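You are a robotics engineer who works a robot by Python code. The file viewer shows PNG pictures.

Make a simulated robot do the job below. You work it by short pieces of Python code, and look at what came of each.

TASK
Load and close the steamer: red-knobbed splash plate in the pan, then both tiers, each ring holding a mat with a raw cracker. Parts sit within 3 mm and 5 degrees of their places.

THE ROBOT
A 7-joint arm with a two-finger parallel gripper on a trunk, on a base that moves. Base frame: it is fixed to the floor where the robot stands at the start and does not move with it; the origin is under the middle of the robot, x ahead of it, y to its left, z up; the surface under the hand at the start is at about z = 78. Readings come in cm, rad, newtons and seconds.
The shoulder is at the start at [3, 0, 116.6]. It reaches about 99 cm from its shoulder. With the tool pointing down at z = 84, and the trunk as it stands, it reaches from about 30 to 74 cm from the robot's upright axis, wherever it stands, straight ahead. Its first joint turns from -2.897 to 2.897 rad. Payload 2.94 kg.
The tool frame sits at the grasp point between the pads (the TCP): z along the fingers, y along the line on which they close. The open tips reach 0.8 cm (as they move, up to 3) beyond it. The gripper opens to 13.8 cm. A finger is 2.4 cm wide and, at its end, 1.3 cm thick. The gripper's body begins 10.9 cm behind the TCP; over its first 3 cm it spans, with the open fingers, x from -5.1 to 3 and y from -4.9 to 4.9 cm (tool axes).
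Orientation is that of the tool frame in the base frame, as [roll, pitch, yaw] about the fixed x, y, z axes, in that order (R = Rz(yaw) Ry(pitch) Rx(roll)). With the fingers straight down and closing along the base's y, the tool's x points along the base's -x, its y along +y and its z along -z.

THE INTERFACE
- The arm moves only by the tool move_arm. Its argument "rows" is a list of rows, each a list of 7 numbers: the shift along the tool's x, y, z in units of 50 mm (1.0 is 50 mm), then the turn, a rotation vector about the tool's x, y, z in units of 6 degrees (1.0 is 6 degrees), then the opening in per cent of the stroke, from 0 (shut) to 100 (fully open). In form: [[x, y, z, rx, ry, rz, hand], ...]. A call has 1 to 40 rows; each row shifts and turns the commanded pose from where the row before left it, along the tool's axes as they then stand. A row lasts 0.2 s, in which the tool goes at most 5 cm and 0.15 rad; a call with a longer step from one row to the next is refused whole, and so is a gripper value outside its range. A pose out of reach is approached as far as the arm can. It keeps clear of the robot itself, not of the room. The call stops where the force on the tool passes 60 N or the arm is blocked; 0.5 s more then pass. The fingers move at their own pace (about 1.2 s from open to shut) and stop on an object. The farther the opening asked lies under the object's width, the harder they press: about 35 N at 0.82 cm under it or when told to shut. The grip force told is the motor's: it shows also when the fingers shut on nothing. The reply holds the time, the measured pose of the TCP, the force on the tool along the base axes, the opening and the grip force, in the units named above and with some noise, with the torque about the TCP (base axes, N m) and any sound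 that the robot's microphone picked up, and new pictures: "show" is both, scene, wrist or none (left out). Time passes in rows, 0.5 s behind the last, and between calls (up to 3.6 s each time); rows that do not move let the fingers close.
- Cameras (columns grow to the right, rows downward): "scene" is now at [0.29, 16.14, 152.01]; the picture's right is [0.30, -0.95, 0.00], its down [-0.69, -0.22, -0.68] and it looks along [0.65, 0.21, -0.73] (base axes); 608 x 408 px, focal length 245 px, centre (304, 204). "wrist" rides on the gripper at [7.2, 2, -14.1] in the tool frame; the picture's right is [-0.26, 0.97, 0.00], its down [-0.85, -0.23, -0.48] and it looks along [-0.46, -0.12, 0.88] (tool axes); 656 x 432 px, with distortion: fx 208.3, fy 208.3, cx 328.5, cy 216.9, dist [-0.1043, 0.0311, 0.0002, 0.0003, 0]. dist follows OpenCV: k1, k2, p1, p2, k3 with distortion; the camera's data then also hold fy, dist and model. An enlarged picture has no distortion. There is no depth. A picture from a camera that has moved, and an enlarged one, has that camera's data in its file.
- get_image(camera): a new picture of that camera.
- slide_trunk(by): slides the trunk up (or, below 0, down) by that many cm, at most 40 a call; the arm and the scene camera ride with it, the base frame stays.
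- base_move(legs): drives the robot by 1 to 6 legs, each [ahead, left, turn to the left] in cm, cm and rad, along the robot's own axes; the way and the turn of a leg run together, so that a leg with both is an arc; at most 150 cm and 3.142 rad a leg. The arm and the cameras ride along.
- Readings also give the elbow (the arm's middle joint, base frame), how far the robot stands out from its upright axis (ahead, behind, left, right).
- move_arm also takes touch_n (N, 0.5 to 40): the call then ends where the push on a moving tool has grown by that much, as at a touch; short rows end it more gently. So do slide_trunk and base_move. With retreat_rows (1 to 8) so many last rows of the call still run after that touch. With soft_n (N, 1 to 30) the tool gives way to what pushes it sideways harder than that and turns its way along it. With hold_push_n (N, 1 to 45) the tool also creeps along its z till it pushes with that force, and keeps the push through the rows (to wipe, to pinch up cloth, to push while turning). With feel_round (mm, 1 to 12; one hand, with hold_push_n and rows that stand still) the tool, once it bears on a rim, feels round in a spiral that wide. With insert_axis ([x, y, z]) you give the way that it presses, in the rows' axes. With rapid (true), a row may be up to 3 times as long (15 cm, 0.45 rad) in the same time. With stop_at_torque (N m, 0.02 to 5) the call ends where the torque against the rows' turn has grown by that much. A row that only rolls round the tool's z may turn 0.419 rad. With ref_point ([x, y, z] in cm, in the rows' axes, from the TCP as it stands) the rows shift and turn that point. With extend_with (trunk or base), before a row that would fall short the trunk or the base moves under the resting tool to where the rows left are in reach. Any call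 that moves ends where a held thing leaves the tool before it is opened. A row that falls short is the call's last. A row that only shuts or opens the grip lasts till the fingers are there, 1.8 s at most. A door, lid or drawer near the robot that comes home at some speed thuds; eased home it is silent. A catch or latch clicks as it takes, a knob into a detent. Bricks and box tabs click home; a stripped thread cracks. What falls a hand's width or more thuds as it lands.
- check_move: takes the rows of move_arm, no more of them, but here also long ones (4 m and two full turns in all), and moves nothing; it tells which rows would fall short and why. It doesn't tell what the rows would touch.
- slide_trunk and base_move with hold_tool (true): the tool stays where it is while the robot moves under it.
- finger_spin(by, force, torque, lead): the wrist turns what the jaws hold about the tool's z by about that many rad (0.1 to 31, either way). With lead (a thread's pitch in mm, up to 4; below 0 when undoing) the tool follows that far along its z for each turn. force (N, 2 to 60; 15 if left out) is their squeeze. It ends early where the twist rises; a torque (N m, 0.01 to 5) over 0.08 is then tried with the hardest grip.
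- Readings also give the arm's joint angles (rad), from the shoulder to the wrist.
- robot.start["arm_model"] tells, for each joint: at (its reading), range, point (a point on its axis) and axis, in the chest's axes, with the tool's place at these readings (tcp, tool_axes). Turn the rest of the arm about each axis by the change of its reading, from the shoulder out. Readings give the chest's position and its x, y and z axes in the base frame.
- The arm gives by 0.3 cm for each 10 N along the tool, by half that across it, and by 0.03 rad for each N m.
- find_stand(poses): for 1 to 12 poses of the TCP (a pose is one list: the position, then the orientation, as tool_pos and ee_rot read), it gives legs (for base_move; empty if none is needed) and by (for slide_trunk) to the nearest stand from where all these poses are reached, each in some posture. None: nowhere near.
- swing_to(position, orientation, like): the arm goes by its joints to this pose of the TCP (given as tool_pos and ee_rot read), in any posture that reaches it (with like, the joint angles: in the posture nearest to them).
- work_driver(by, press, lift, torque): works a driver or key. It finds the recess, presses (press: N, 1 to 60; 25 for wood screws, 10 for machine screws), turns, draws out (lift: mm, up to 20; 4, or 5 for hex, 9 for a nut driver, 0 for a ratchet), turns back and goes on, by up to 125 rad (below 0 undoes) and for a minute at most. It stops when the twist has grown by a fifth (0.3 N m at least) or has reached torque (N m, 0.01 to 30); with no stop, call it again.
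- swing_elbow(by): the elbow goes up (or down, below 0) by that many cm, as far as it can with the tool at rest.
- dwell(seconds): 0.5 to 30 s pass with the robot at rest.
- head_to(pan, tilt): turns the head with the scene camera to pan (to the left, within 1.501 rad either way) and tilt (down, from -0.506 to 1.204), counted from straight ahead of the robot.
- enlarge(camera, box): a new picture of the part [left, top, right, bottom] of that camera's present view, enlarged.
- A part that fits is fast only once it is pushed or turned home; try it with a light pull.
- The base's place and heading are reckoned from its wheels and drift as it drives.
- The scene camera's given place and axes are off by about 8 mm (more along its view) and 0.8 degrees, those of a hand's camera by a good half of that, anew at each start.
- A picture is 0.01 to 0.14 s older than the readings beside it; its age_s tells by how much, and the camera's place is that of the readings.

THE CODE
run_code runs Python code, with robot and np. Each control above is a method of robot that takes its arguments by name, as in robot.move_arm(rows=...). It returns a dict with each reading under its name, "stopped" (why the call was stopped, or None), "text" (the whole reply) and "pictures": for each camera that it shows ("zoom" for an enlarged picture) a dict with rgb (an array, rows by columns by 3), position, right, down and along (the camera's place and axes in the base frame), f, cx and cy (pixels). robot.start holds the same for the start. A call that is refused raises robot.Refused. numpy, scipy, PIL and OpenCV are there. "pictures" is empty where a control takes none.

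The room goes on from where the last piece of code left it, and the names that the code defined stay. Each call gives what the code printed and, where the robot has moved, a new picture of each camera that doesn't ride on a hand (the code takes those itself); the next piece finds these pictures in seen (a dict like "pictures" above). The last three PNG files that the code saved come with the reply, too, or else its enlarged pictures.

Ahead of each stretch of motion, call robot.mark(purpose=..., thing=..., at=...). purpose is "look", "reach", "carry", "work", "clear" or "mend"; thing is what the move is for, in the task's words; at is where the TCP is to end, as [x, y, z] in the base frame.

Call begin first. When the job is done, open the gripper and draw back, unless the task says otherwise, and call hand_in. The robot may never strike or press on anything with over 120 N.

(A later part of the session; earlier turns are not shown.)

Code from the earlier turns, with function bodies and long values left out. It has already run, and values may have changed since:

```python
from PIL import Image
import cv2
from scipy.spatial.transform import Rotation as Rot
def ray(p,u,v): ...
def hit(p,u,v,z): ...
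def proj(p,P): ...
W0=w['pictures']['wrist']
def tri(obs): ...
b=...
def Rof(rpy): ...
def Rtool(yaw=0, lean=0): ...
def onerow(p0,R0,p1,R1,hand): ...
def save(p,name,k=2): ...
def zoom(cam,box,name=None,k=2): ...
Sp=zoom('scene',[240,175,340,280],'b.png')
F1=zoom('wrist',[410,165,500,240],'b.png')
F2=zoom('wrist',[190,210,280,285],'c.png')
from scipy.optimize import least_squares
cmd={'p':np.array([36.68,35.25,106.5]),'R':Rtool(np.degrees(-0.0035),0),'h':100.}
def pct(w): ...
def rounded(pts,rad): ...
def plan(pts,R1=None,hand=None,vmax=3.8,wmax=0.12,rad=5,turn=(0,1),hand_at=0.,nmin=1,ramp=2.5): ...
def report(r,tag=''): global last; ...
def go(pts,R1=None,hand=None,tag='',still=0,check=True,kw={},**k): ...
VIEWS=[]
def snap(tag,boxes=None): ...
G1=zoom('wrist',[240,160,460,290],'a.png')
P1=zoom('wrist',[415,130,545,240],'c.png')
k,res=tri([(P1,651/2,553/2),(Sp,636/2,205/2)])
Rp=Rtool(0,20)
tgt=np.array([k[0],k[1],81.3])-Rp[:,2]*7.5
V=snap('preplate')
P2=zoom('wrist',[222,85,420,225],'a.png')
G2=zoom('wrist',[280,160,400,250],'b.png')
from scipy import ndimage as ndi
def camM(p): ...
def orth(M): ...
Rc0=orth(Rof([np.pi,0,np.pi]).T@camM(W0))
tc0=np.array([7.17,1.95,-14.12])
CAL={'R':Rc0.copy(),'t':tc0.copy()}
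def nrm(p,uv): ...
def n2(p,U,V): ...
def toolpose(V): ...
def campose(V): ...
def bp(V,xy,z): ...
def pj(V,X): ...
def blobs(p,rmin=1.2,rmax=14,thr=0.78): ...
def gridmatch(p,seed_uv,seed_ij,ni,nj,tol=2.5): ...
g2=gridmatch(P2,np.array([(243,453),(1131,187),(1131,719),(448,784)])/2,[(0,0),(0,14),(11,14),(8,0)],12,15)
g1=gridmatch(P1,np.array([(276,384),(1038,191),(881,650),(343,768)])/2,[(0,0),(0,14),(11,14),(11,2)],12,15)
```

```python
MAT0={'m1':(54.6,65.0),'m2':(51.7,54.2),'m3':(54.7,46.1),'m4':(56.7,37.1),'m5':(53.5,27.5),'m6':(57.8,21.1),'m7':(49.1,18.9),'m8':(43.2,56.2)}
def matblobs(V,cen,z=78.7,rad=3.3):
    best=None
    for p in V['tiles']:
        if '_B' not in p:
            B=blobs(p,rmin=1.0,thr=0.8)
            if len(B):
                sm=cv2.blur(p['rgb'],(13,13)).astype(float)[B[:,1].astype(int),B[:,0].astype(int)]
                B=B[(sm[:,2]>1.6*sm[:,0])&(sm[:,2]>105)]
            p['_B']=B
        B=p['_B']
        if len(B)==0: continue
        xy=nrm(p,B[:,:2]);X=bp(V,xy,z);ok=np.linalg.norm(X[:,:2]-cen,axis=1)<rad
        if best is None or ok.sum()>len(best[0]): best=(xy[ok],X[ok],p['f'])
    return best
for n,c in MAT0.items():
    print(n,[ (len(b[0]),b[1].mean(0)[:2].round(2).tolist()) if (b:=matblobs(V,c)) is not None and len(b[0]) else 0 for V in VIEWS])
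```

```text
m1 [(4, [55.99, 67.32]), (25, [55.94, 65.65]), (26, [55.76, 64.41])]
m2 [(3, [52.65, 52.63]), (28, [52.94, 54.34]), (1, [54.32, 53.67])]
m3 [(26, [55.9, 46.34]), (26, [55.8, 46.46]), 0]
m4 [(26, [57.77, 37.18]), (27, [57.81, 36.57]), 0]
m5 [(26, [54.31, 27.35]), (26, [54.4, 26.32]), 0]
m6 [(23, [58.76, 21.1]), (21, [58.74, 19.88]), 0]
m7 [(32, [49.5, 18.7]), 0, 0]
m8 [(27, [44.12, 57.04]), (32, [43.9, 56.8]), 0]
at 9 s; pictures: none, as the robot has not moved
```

```python
def align(A,B,rng=1.8,tol=0.12):
    # find shift of B onto A (2D) with most matches
    best=(0,None)
    for a in A:
        for b in B:
            t=a-b
            if np.abs(t).max()>rng: continue
            D=np.linalg.norm(A[:,None]-(B+t)[None],axis=2);m=D.min(0);sc=np.exp(-(m/tol)**2).sum()
            if sc>best[0]: best=(sc,t)
    t=best[1];Bt=B+t
    for _ in range(3):
        D=np.linalg.norm(A[:,None]-Bt[None],axis=2);ok=D.min(0)<0.2;ia=D.argmin(0)
        M=np.linalg.lstsq(np.c_[B[ok],np.ones(ok.sum())],A[ia[ok]],rcond=None)[0];Bt=np.c_[B,np.ones(len(B))]@M
    D=np.linalg.norm(A[:,None]-Bt[None],axis=2);ok=D.min(0)<0.04
    return D.argmin(0)[ok],np.nonzero(ok)[0],t
TR=[] # tracks on the mats' floor plane: list of {view:xy}
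for n,c in MAT0.items():
    bs={i:matblobs(V,np.array(c)+[1,0]) for i,V in enumerate(VIEWS)}
    bs={i:b for i,b in bs.items() if b is not None and len(b[0])>12}
    if len(bs)<2: continue
    ref=1 if 1 in bs else 0
    tr=[{ref:x} for x in bs[ref][0]]
    for i,b in bs.items():
        if i==ref: continue
        ia,ib,t=align(bs[ref][1][:,:2],b[1][:,:2]);print(n,i,len(ia),t)
        for a_,b_ in zip(ia,ib): tr[a_][i]=b[0][b_]
    TR+=[t for t in tr if len(t)>1]
print(len(TR))
# finger features: (opening index, side, name, xy)
FW=[13.78,6.55,4.48]
FO=[(0,1,'tn',n2(F1,248,172)),(0,1,'tf',n2(F1,262,484)),(0,1,'bn',n2(F1,512,352)),(0,1,'bf',n2(F1,510,700)),(0,1,'c1',n2(F1,801,291)),
(0,-1,'tn',n2(F2,851,117)),(0,-1,'tf',n2(F2,984,372)),(0,-1,'bn',n2(F2,657,385)),(0,-1,'bf',n2(F2,827,663)),(0,-1,'c1',n2(F2,430,444)),
(1,1,'tn',n2(G1,759,181)),(1,1,'bn',n2(G1,822,264)),(1,-1,'tn',n2(G1,327,289)),(1,-1,'tf',n2(G1,376,415)),(1,-1,'bn',n2(G1,278,398)),(1,-1,'bf',n2(G1,343,533)),
(1,1,'c1',n2(G1,927,237)),(1,1,'c2',n2(G1,1077,402)),(1,-1,'c1',n2(G1,183,416)),(1,-1,'c2',n2(G1,69,627)),
(2,1,'tn',n2(G2,819,236)),(2,1,'bn',n2(G2,897,370)),(2,-1,'tn',n2(G2,327,355)),(2,-1,'tf',n2(G2,404,575)),(2,-1,'bn',n2(G2,272,525)),(2,-1,'bf',n2(G2,364,762)),
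(2,1,'c1',n2(G2,1065,331)),(2,1,'c2',n2(G2,1260,609)),(2,-1,'c1',n2(G2,108,563))]
GR={1:g1,2:g2}
TP0=[toolpose(V) for V in VIEWS]
def unpack(x):
    d={};d['R']=Rc0@Rot.from_rotvec(x[0:3]).as_matrix();d['t']=tc0+x[3:6]
    d['zm']=x[6];d['pl']=x[7:12];d['zt']=x[12:15];d['fg']=x[15:25];d['v']=x[25:].reshape(-1,6);return d
def resid(x,wf=1.,verbose=False):
    d=unpack(x);res=[];cams=[]
    for (p,R),v in zip(TP0,d['v']):
        Rv=Rot.from_rotvec(v[3:]).as_matrix()@R;cams.append((p+v[:3]+Rv@d['t'],Rv@d['R']));res+=[v[:3]/0.06,v[3:]/0.002]
    res+=[x[:3]/0.008,x[3:6]/0.45]
    e=[]
    for t in TR:
        Xs=[]
        for i,xy in t.items():
            o,R=cams[i];dd=R@np.r_[xy,1];Xs.append((o+dd*(d['zm']-o[2])/dd[2])[:2])
        Xs=np.array(Xs);e.append((Xs-Xs.mean(0)).ravel())
    e=np.concatenate(e);res.append(e/0.02)
    px,py,pz,pyaw,s=d['pl'];e2=[]
    for i,(IJ,xy,_) in GR.items():
        c,sn=np.cos(pyaw),np.sin(pyaw);L=(IJ-[5.14,6.82])*s
        X=np.c_[px+c*L[:,0]-sn*L[:,1],py+sn*L[:,0]+c*L[:,1],np.full(len(L),pz)]
        o,R=cams[i];cc=(X-o)@R;e2.append((cc[:,:2]/cc[:,2:]-xy).ravel())
    e2=np.concatenate(e2);res.append(e2/0.0006)
    hw,bw,Lp,dy,cx1,cy1,cz1,cx2,cy2,cz2=d['fg'];e3=[]
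    for k,sd,nm,xy in FO:
        y=FW[k]/2;z=d['zt'][k]
        X={'tn':(hw,sd*(y+dy),z),'tf':(-hw,sd*(y+dy),z),'bn':(bw,sd*(y+dy),z-Lp),'bf':(-bw,sd*(y+dy),z-Lp),'c1':(cx1,sd*(y+cy1),z-cz1),'c2':(cx2,sd*(y+cy2),z-cz2)}[nm]
        cc=(np.array(X)-d['t'])@d['R'];e3.append(cc[:2]/cc[2]-xy)
    e3=np.concatenate(e3);res.append(wf*e3/0.002)
    res.append(np.array([(d['zt'][0]-0.8)/0.1,(hw-1.17)/0.1,dy/0.08,(cx2-cx1)/0.15]))
    if verbose: print('mats rms',e.std(),'plate rms',e2.std(),'finger rms',e3.std())
    return np.concatenate(res)
x0=np.r_[np.zeros(6),79.2,[67,82,79.2,0,1.1],[0.8,2.8,2.9],[1.17,1.17,3,0,1.4,1.2,3.5,1.4,1.3,7],np.zeros(6*len(VIEWS))]
sol=least_squares(resid,x0,loss='soft_l1',x_scale='jac');d=unpack(sol.x);resid(sol.x,verbose=True)
sd=np.sqrt(np.diag(np.linalg.pinv(sol.jac.T@sol.jac)))
np.set_printoptions(precision=3)
print('drot deg',np.degrees(sol.x[:3]),np.degrees(sd[:3]),'t',d['t'],sd[3:6]);print('zm',d['zm'],sd[6],'plate',d['pl'],sd[7:12]);print('zt',d['zt'],sd[12:15],'fg',d['fg']);print(d['v'])
```

```text
m1 2 23 [0.32 0.87]
m3 0 20 [-0.1  -0.48]
m4 0 25 [-0.07 -0.57]
m5 0 23 [-0.09 -0.69]
m6 0 17 [-0.06 -0.74]
m8 0 27 [-0.25 -0.4 ]
135
mats rms 0.003159630479718777 plate rms 0.00012270976389974655 finger rms 0.002812467966232135
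drot deg [-0.087  0.067 -0.035] [0.08  0.084 0.064] t [  7.498   1.421 -13.937] [0.058 0.026 0.139]
zm 79.27340511005632 0.15191812710406502 plate [66.843 81.395 79.171  0.007  1.099] [0.11  0.054 0.152 0.001 0.002]
zt [0.807 2.822 2.961] [0.096 0.107 0.108] fg [1.159 1.15  3.321 0.137 1.352 1.392 3.703 1.357 1.502 7.718]
[[ 0.007 -0.005  0.013  0.    -0.     0.001]
 [-0.037  0.012 -0.056 -0.    -0.001 -0.   ]
 [ 0.027 -0.006  0.032 -0.    -0.002 -0.   ]]
at 9 s; pictures: none, as the robot has not moved
```

```python
CAL['R'],CAL['t']=d['R'],d['t']
for V,(p,R),v in zip(VIEWS,TP0,d['v']): V['fit']=(p+v[:3],Rot.from_rotvec(v[3:]).as_matrix()@R)
def tri2(obs):
    A=np.zeros((3,3));b=np.zeros(3);rs=[]
    for V,xy in obs:
        o,R=campose(V);dd=R@np.r_[xy,1];dd/=np.linalg.norm(dd);M=np.eye(3)-np.outer(dd,dd);A+=M;b+=M@o;rs.append((o,dd))
    X=np.linalg.solve(A,b);return X,np.array([np.linalg.norm(np.cross(X-o,dd)) for o,dd in rs])
def px(V,p,X): return pj(V,X)*p['f']+[p['cx'],p['cy']]
def overlay(V,p,curves,name,k=2,pts=()):
    im=np.array(Image.fromarray(p['rgb']).resize((p['rgb'].shape[1]*k,p['rgb'].shape[0]*k),Image.LANCZOS))
    for C in curves:
        U=(px(V,p,C)+.5)*k-.5
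        cv2.polylines(im,[np.round(U*16).astype(np.int32)],False,(0,255,0),1,cv2.LINE_AA,4)
    for X in pts:
        U=(px(V,p,X)[0]+.5)*k-.5;cv2.circle(im,tuple(np.round(U).astype(int)),3,(255,0,255),-1)
    Image.fromarray(im).save(name)
def circ(c,r,n=73):
    a=np.linspace(0,2*np.pi,n);return np.c_[c[0]+r*np.cos(a),c[1]+r*np.sin(a),np.full(n,c[2])]
def rect(c,lx,ly,yaw=0):
    L=np.array([(-1,-1),(1,-1),(1,1),(-1,1),(-1,-1)])*[lx/2,ly/2];cs,sn=np.cos(yaw),np.sin(yaw)
    return np.c_[c[0]+cs*L[:,0]-sn*L[:,1],c[1]+sn*L[:,0]+cs*L[:,1],np.full(5,c[2])]
def contour(p,mask,at=None):
    cs,_=cv2.findContours(mask.astype(np.uint8),cv2.RETR_EXTERNAL,cv2.CHAIN_APPROX_NONE)
    if at is None: c=max(cs,key=len)
    else: c=max(cs,key=lambda c:cv2.pointPolygonTest(c,(float(at[0]),float(at[1])),True))
    return c[:,0].astype(float)
def hull_dist(U,Q):
    from scipy.spatial import ConvexHull
    eq=ConvexHull(U).equations;return (Q@eq[:,:2].T+eq[:,2]).max(1)
obsK=[]
for V,p in((VIEWS[1],P1),(VIEWS[2],G2)):
    im=p['rgb'].astype(int);m=(im[...,0]>1.9*im[...,1])&(im[...,0]>50);obsK.append((V,p,contour(p,m)))
def rk(x):
    out=[]
    for V,p,Q in obsK:
        a=hull_dist(px(V,p,np.r_[circ([x[0],x[1],x[2]],x[4]),circ([x[0],x[1],x[3]],x[4])]),Q)
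        b=hull_dist(px(V,p,np.r_[circ([x[0],x[1],79.17],x[5]),circ([x[0],x[1],x[3]],x[5])]),Q)
        out.append(np.minimum(a,b)+0.5)
    return np.concatenate(out)
sk=least_squares(rk,[66.84,81.4,81.9,80.5,1.1,0.7],loss='soft_l1');print('knob',sk.x,sk.fun.std())
TA0=VIEWS[0]['tiles'];
a=zoom('wrist',[20,180,290,300],'a.png');A2=a
print(tri2([(VIEWS[1],n2(G1,888,711))]) if 0 else '')
```

```text
knob [66.857 81.392 81.287 80.066  1.162  0.803] 1.1376339552489008
at 9 s; pictures: a.png
```

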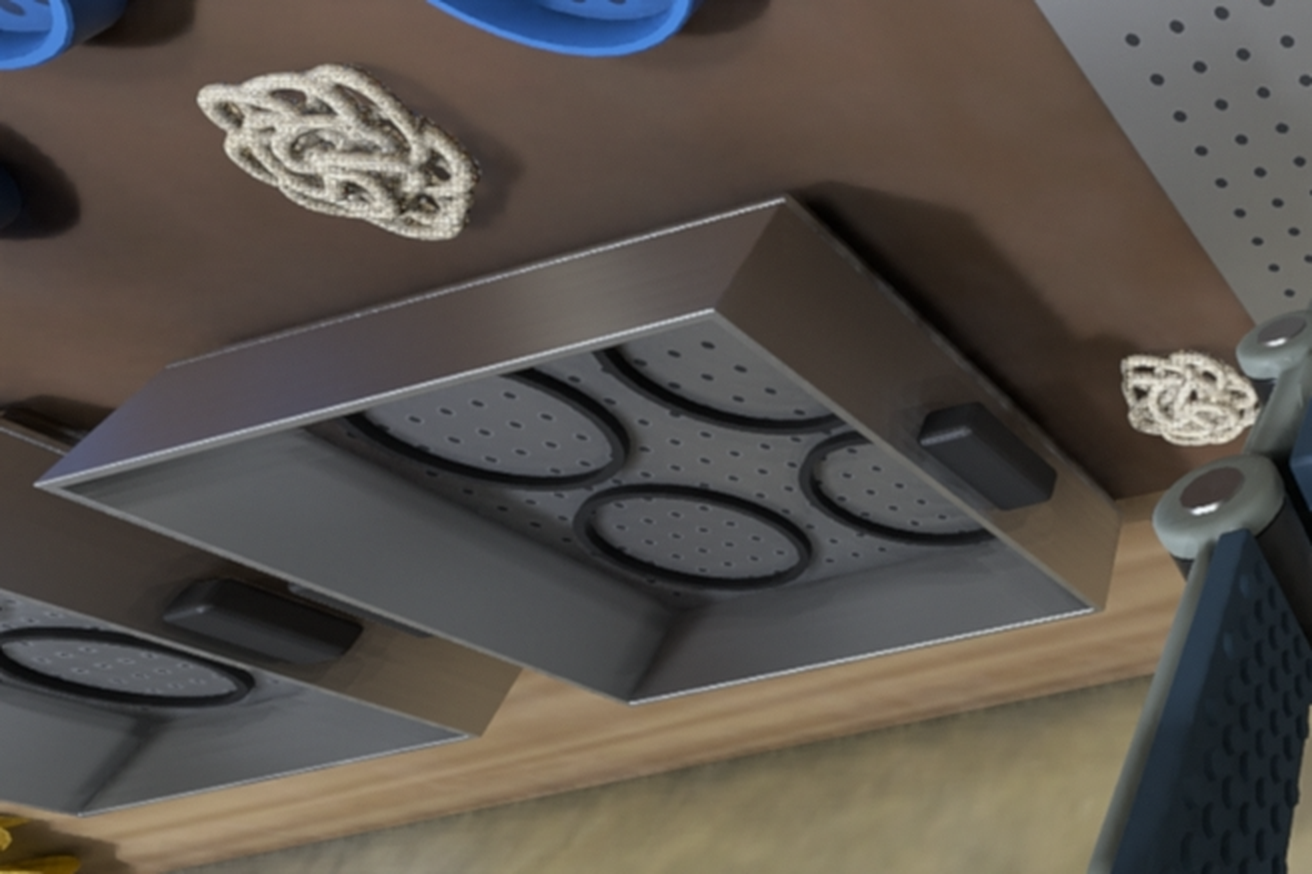

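```python
def sync(V):
    # offset between the visual estimate of the tool and the commanded pose
    p,R=toolpose(V);return p-V['cp'],Rot.from_matrix(R@V['cR'].T).as_rotvec()
for V in VIEWS: print(sync(V))
off,_=sync(VIEWS[2])
Rp=Rtool(0.4,20)
gp=np.array([66.85,81.39,80.7])-Rp[:,2]*2.17-off
robot.mark(purpose='reach',thing='red-knobbed splash plate',at=[float(x) for x in gp])
r=go([gp],Rp,tag='down',vmax=1.6)
def grip(w,tag='grip',n=1):
    h=pct(w);r=robot.move_arm(rows=[[0,0,0,0,0,0,h]]*n);cmd['h']=h;report(r,tag);return r
if abs(r['wrist_force'][2])<4:
    r=grip(0)
G3=zoom('wrist',[280,160,400,250],'a.png')
```

```text
(array([ 0.027, -0.008,  0.029]), array([ 0.   , -0.   ,  0.001]))
(array([-0.089, -0.059, -0.085]), array([-0.003,  0.002, -0.001]))
(array([0.019, 0.076, 0.094]), array([-0.003,  0.001, -0.003]))
[down] t=10.9 pos=[65.86 81.27 82.78] err=[-0.229 -0.039  0.135] rerr=[-1. -2. -3.]mrad F=[0.1, 0.2, -0.7] T=[-0.01, 0.02, -0.02] w=4.48 gf=0.0 chestz=116.68 stop=None ["joints allow a turn about the tool's z of: [2.618, -4.189]"]
[grip] t=11.6 pos=[65.85 81.28 82.8 ] err=[-0.239 -0.029  0.155] rerr=[-1. -4. -1.]mrad F=[0.5, -0.1, 0.3] T=[-0.02, -0.03, -0.03] w=2.4 gf=34.9 chestz=116.68 stop=None ['mean force: [-0.08, 0.17, -0.08]', "joints allow a turn about the tool's z of: [2.618, -4.189]"]
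at 12 s; pictures: scene, a.png
```

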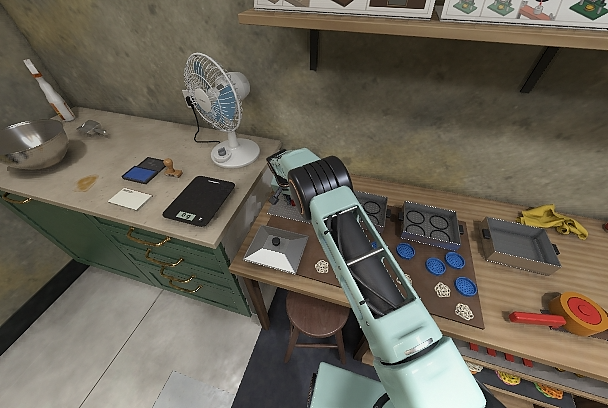

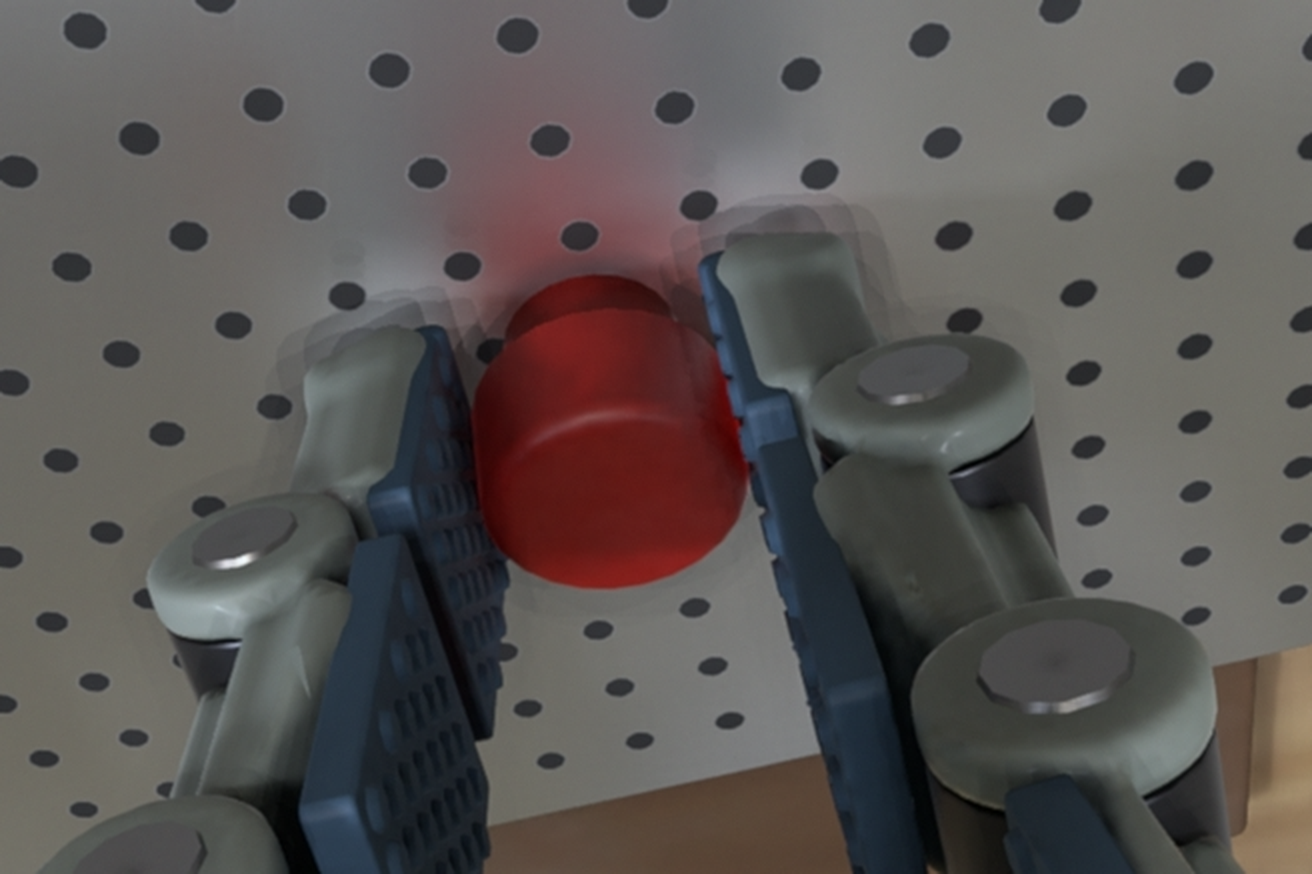

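```python
SP=1.1
def plate_in_tool(p,guess):
    # guess: (R,t) of plate in tool frame; returns refined
    B=blobs(p)[:,:2];IJ=np.array([(i,j) for i in range(12) for j in range(15)],float)
    L=np.c_[(IJ-[5.14,6.82])*SP,np.zeros(len(IJ))]
    R,t=guess
    def f(R,t):
        c=(L@R.T+t-CAL['t'])@CAL['R'];return c[:,:2]/c[:,2:]*p['f']+[p['cx'],p['cy']]
    for tol in(14,6,2,1):
        U=f(R,t);D=np.linalg.norm(U[:,None]-B[None],axis=2);ok=D.min(1)<tol;Bm=B[D.argmin(1)[ok]]
        s=least_squares(lambda x:(f(Rot.from_rotvec(x[:3]).as_matrix()@R,t+x[3:])[ok]-Bm).ravel(),np.zeros(6),loss='soft_l1')
        R=Rot.from_rotvec(s.x[:3]).as_matrix()@R;t=t+s.x[3:]
    print('plate fit',ok.sum(),s.fun.std());return R,t
V=snap('gripplate',[[190,70,450,260]]);P3=V['tiles'][0];save(P3,'a.png')
p,R=toolpose(V);Rw=Rot.from_euler('z',0.007).as_matrix();tw=np.array([66.843,81.395,79.171])
PIT=plate_in_tool(P3,(R.T@Rw,R.T@(tw-p)))
Rt=Rw@PIT[0].T;pt=tw-Rt@PIT[1]
print('plate in tool',PIT[1],'visual tool',pt,'reading',V['tp'],'cam-based',V['full']['position']-orth(camM(V['full']))@Rc0.T@tc0,'cmd',V['cp'])
print('rot vis-cmd',Rot.from_matrix(Rt@V['cR'].T).as_rotvec(),'vis-read',Rot.from_matrix(Rt@V['tR'].T).as_rotvec())
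for i,V_ in enumerate(VIEWS[:2]):
    U=px(V_,{'f':208.3,'cx':328.5,'cy':216.9},[[70,1,83]]);print(U)
save(VIEWS[0]['tiles'][2],'b.png');save(VIEWS[1]['tiles'][2],'c.png')
```

```text
plate fit 118 0.04884560338741333
plate in tool [ 0.417 -0.014  3.629] visual tool [65.968 81.407 82.718] reading [65.85 81.28 82.8 ] cam-based [66.027 81.342 82.57 ] cmd [66.089 81.309 82.645]
rot vis-cmd [-0.001 -0.007 -0.002] vis-read [ 0.001 -0.003 -0.001]
[[240.365 309.313]]
[[ 94.69  304.433]]
at 12 s; pictures: a.png, b.png, c.png
```

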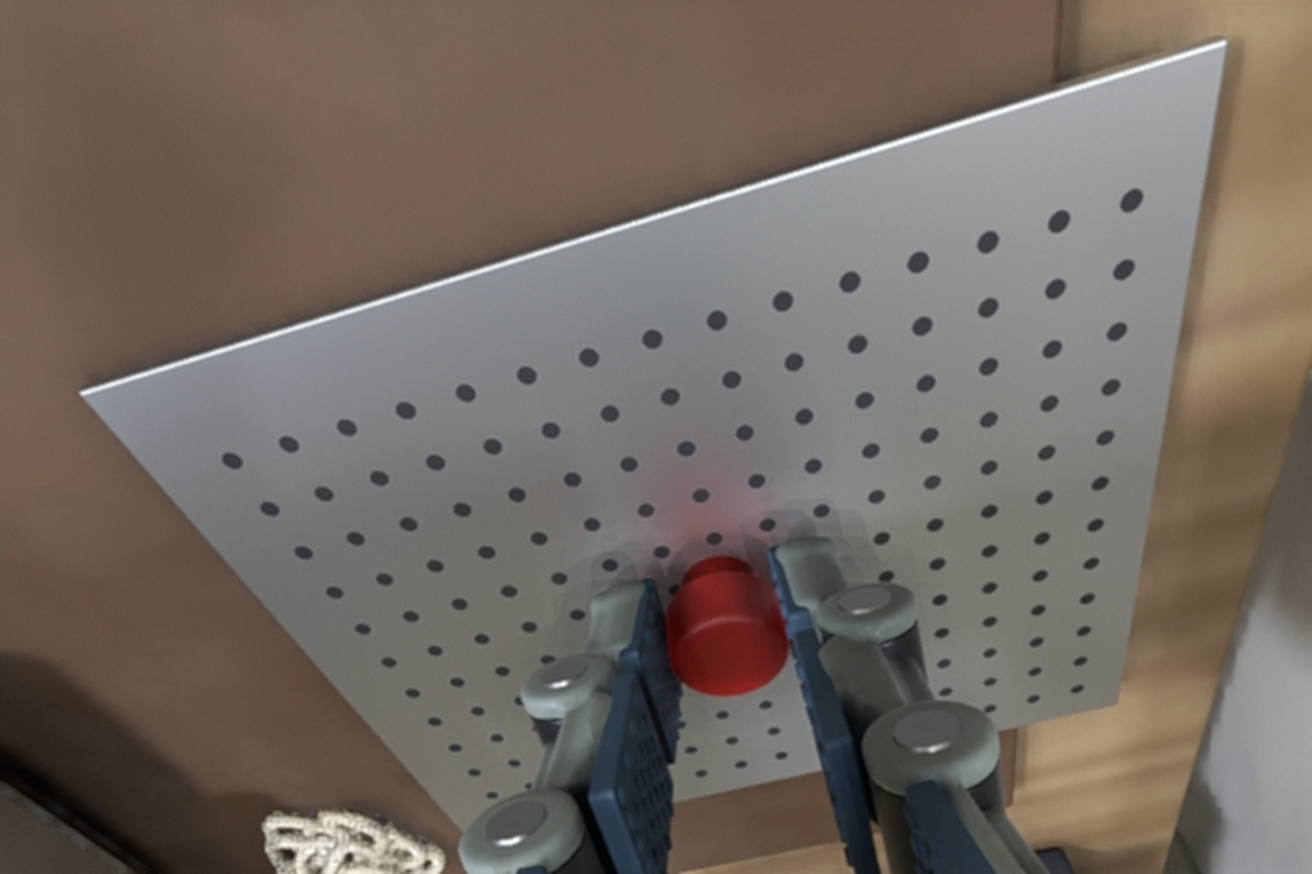

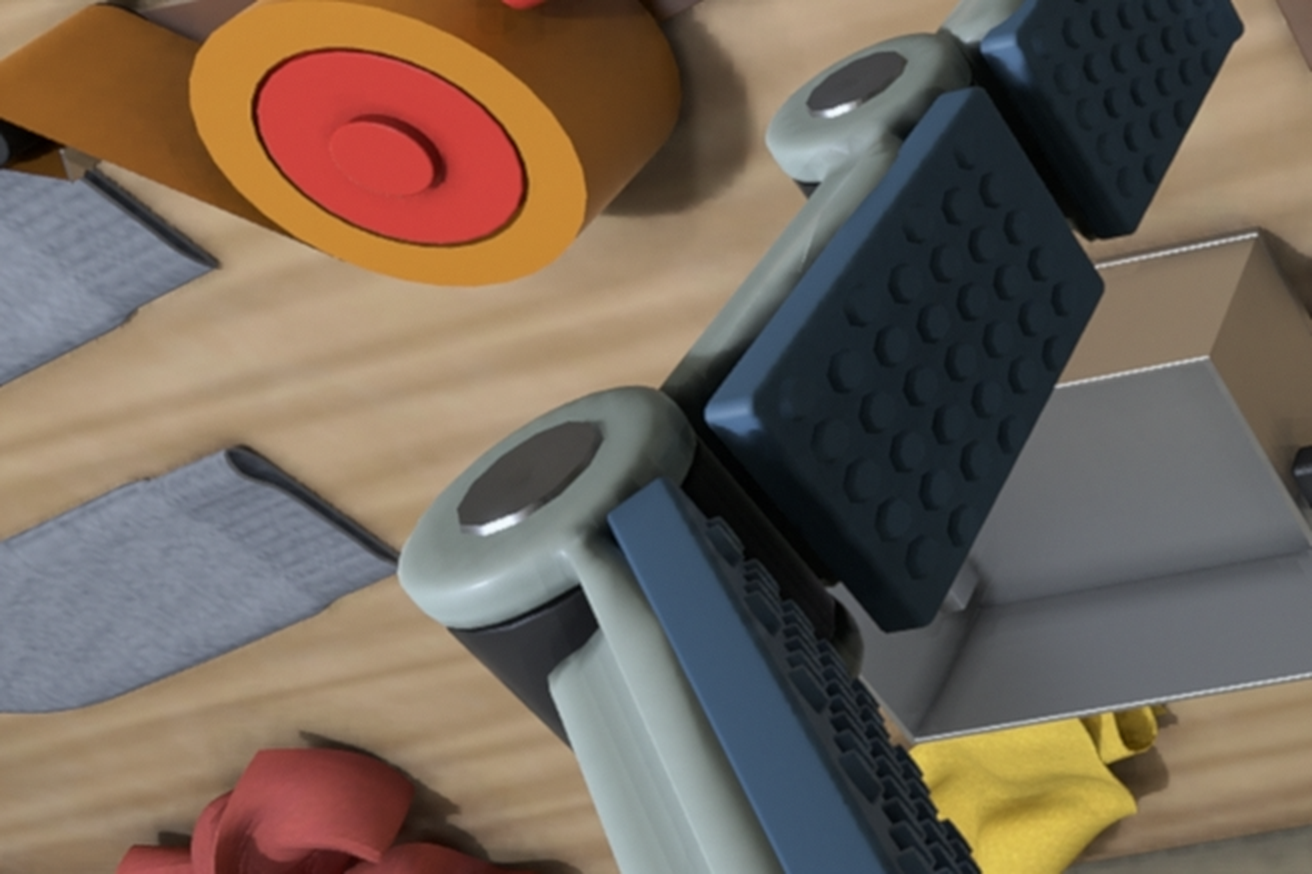

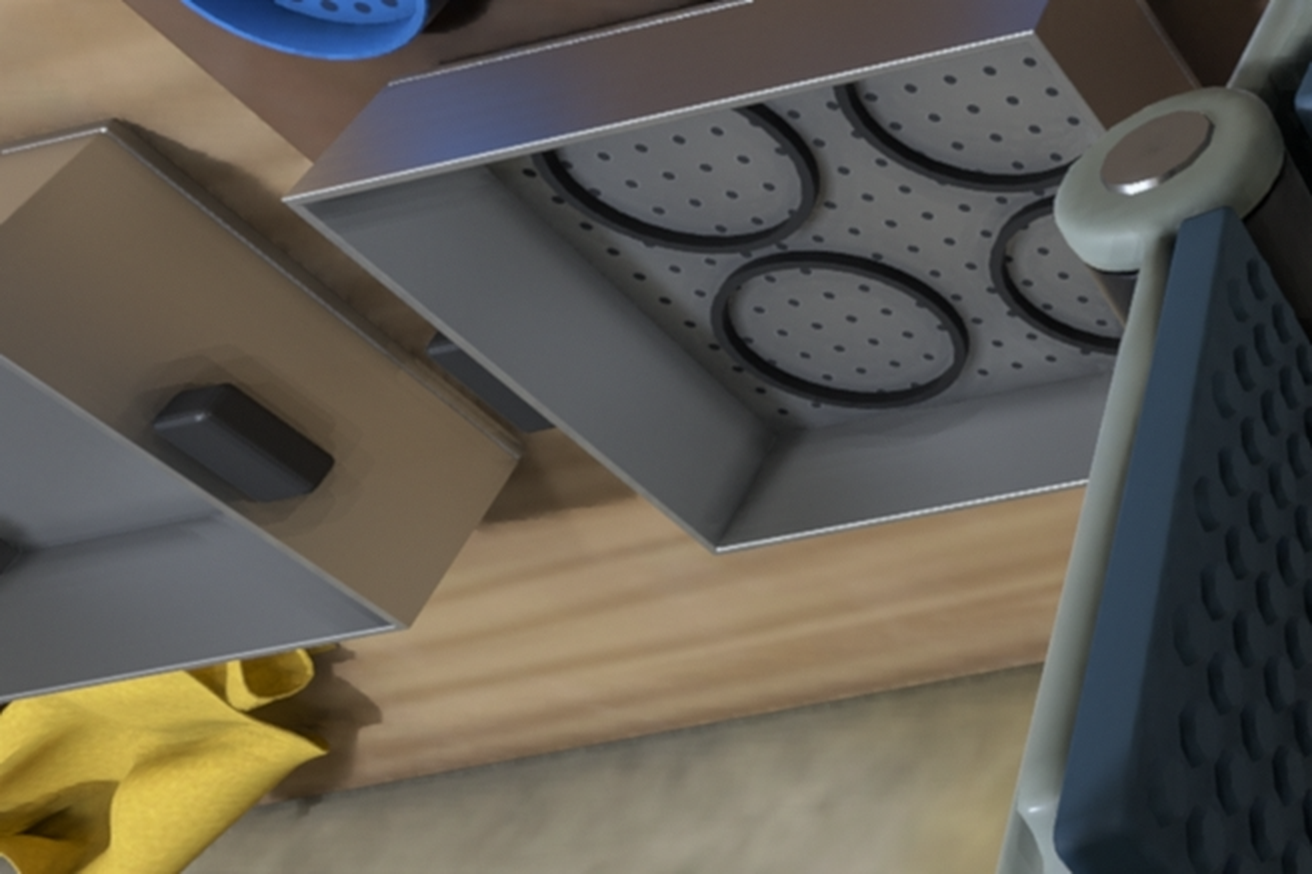

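```python
V['fit']=(pt,Rt)
T0=VIEWS[0]['tiles'][2];T1=VIEWS[1]['tiles'][2]
print('near-left bottom',tri2([(VIEWS[0],n2(T0,1258,232)),(VIEWS[1],n2(T1,109,125))]))
print('near-left top',bp(VIEWS[0],n2(T0,1209,358),84.3),'far-right top',bp(VIEWS[0],n2(T0,915,744),84.3),'far-left top',bp(VIEWS[1],n2(T1,407,628),84.3),'far-left bot',bp(VIEWS[1],n2(T1,521,455),78.3))
for a,b in[((1101,610),(888,711)),((630,705),(369,808))]: print('tier A top',tri2([(VIEWS[2],n2(A2,*a)),(VIEWS[1],n2(G1,*b))]))
robot.mark(purpose='carry',thing='red-knobbed splash plate',at=[69,1,84])
p0=cmd['p']
r=go([p0+[-0.5,0,8.5],[66.5,45,93],[67,20,93]],tag='carry plate',rad=6)
V=snap('plate near pan',[[190,70,450,260],[60,150,300,310],[100,60,330,220],[400,80,640,260],[330,0,560,150]]);save(V['full'],'a.png');save(V['tiles'][1],'b.png')
PIT2=plate_in_tool(V['tiles'][0],PIT);print(PIT2[1],Rot.from_matrix(PIT2[0]@PIT[0].T).as_rotvec())
```

```text
near-left bottom (array([62.1 ,  9.51, 78.29]), array([0.003, 0.003]))
near-left top [[61.8    9.796 84.3  ]] far-right top [[77.183 -9.06  84.3  ]] far-left top [[77.495  9.898 84.3  ]] far-left bot [[77.997  9.229 78.3  ]]
tier A top (array([78.104, 63.861, 83.629]), array([0.002, 0.002]))
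tier A top (array([77.895, 45.107, 83.64 ]), array([0.008, 0.008]))
[carry plate] t=16.3 pos=[66.98 20.   93.06] err=[-0.02  0.    0.06] rerr=[-0.  1.  0.]mrad F=[-0.3, 0.0, -1.2] T=[-0.01, 0.02, 0.01] w=2.4 gf=34.6 chestz=116.68 stop=None ["joints allow a turn about the tool's z of: [4.014, -3.316]"]
plate fit 118 0.053819778635190295
[ 0.421 -0.013  3.63 ] [0. 0. 0.]
at 16 s; pictures: scene, a.png, b.png
```

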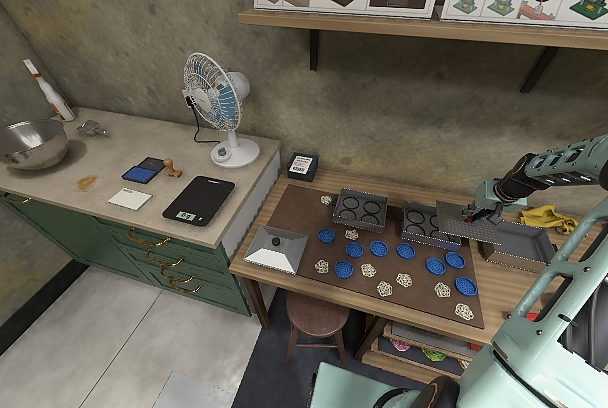

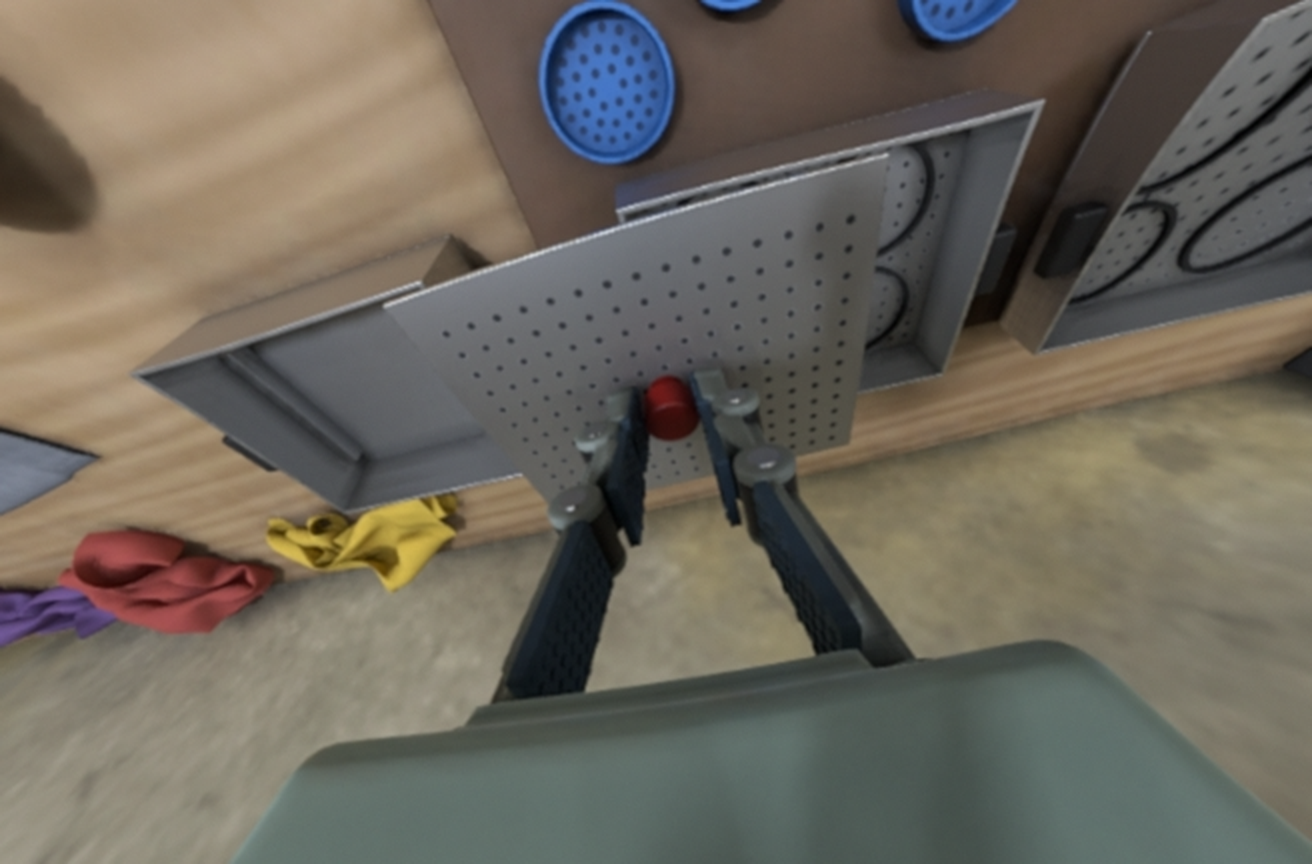

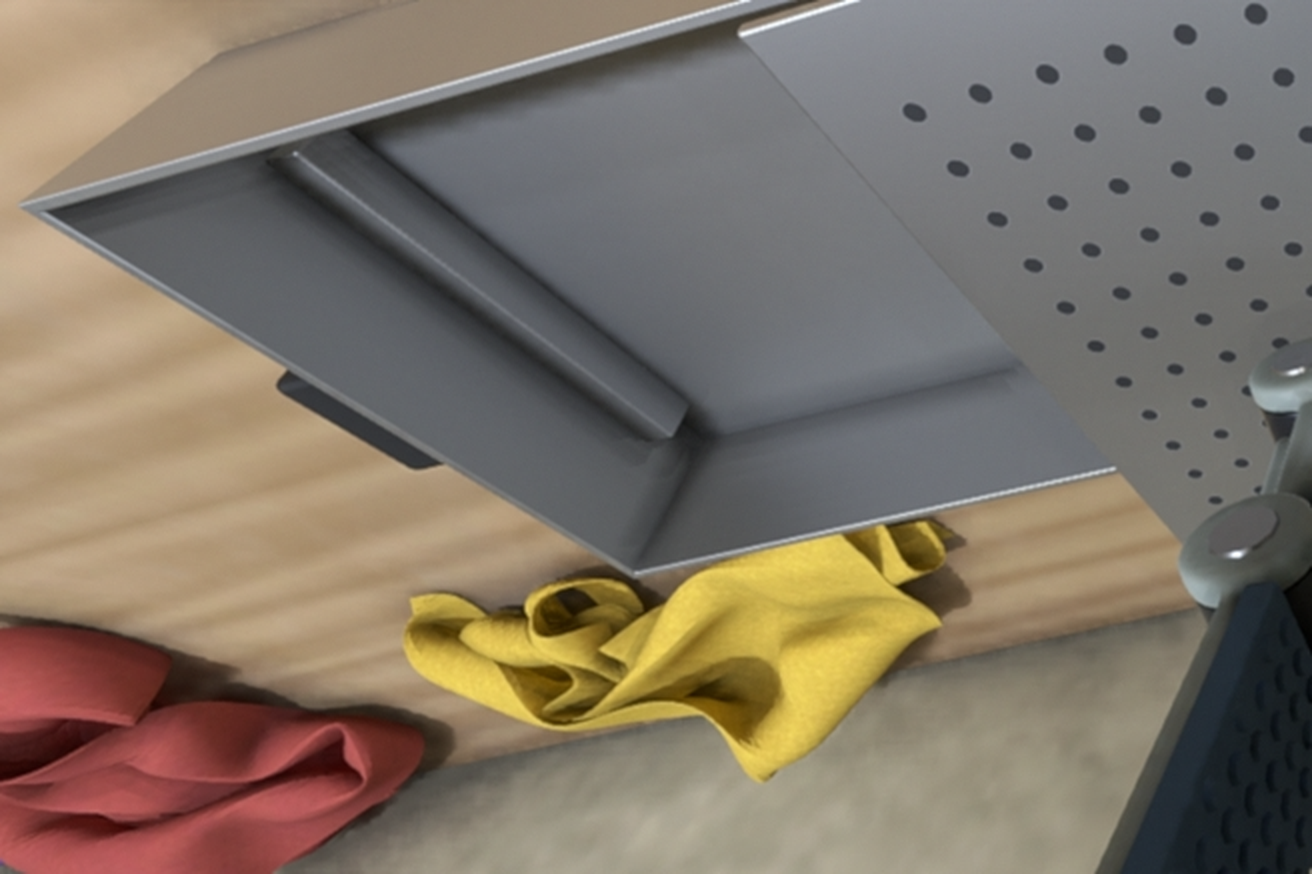

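```python
Q1=zoom('wrist',[55,100,250,230],'a.png')
Q2=zoom('wrist',[295,30,540,200],'b.png')
Q3=zoom('wrist',[255,0,385,90])
V['tiles']+=[Q1,Q2,Q3,zoom('wrist',[440,0,560,60])]
save(VIEWS[0]['tiles'][5],'c.png')
```

```text
at 16 s; pictures: a.png, b.png, c.png
```

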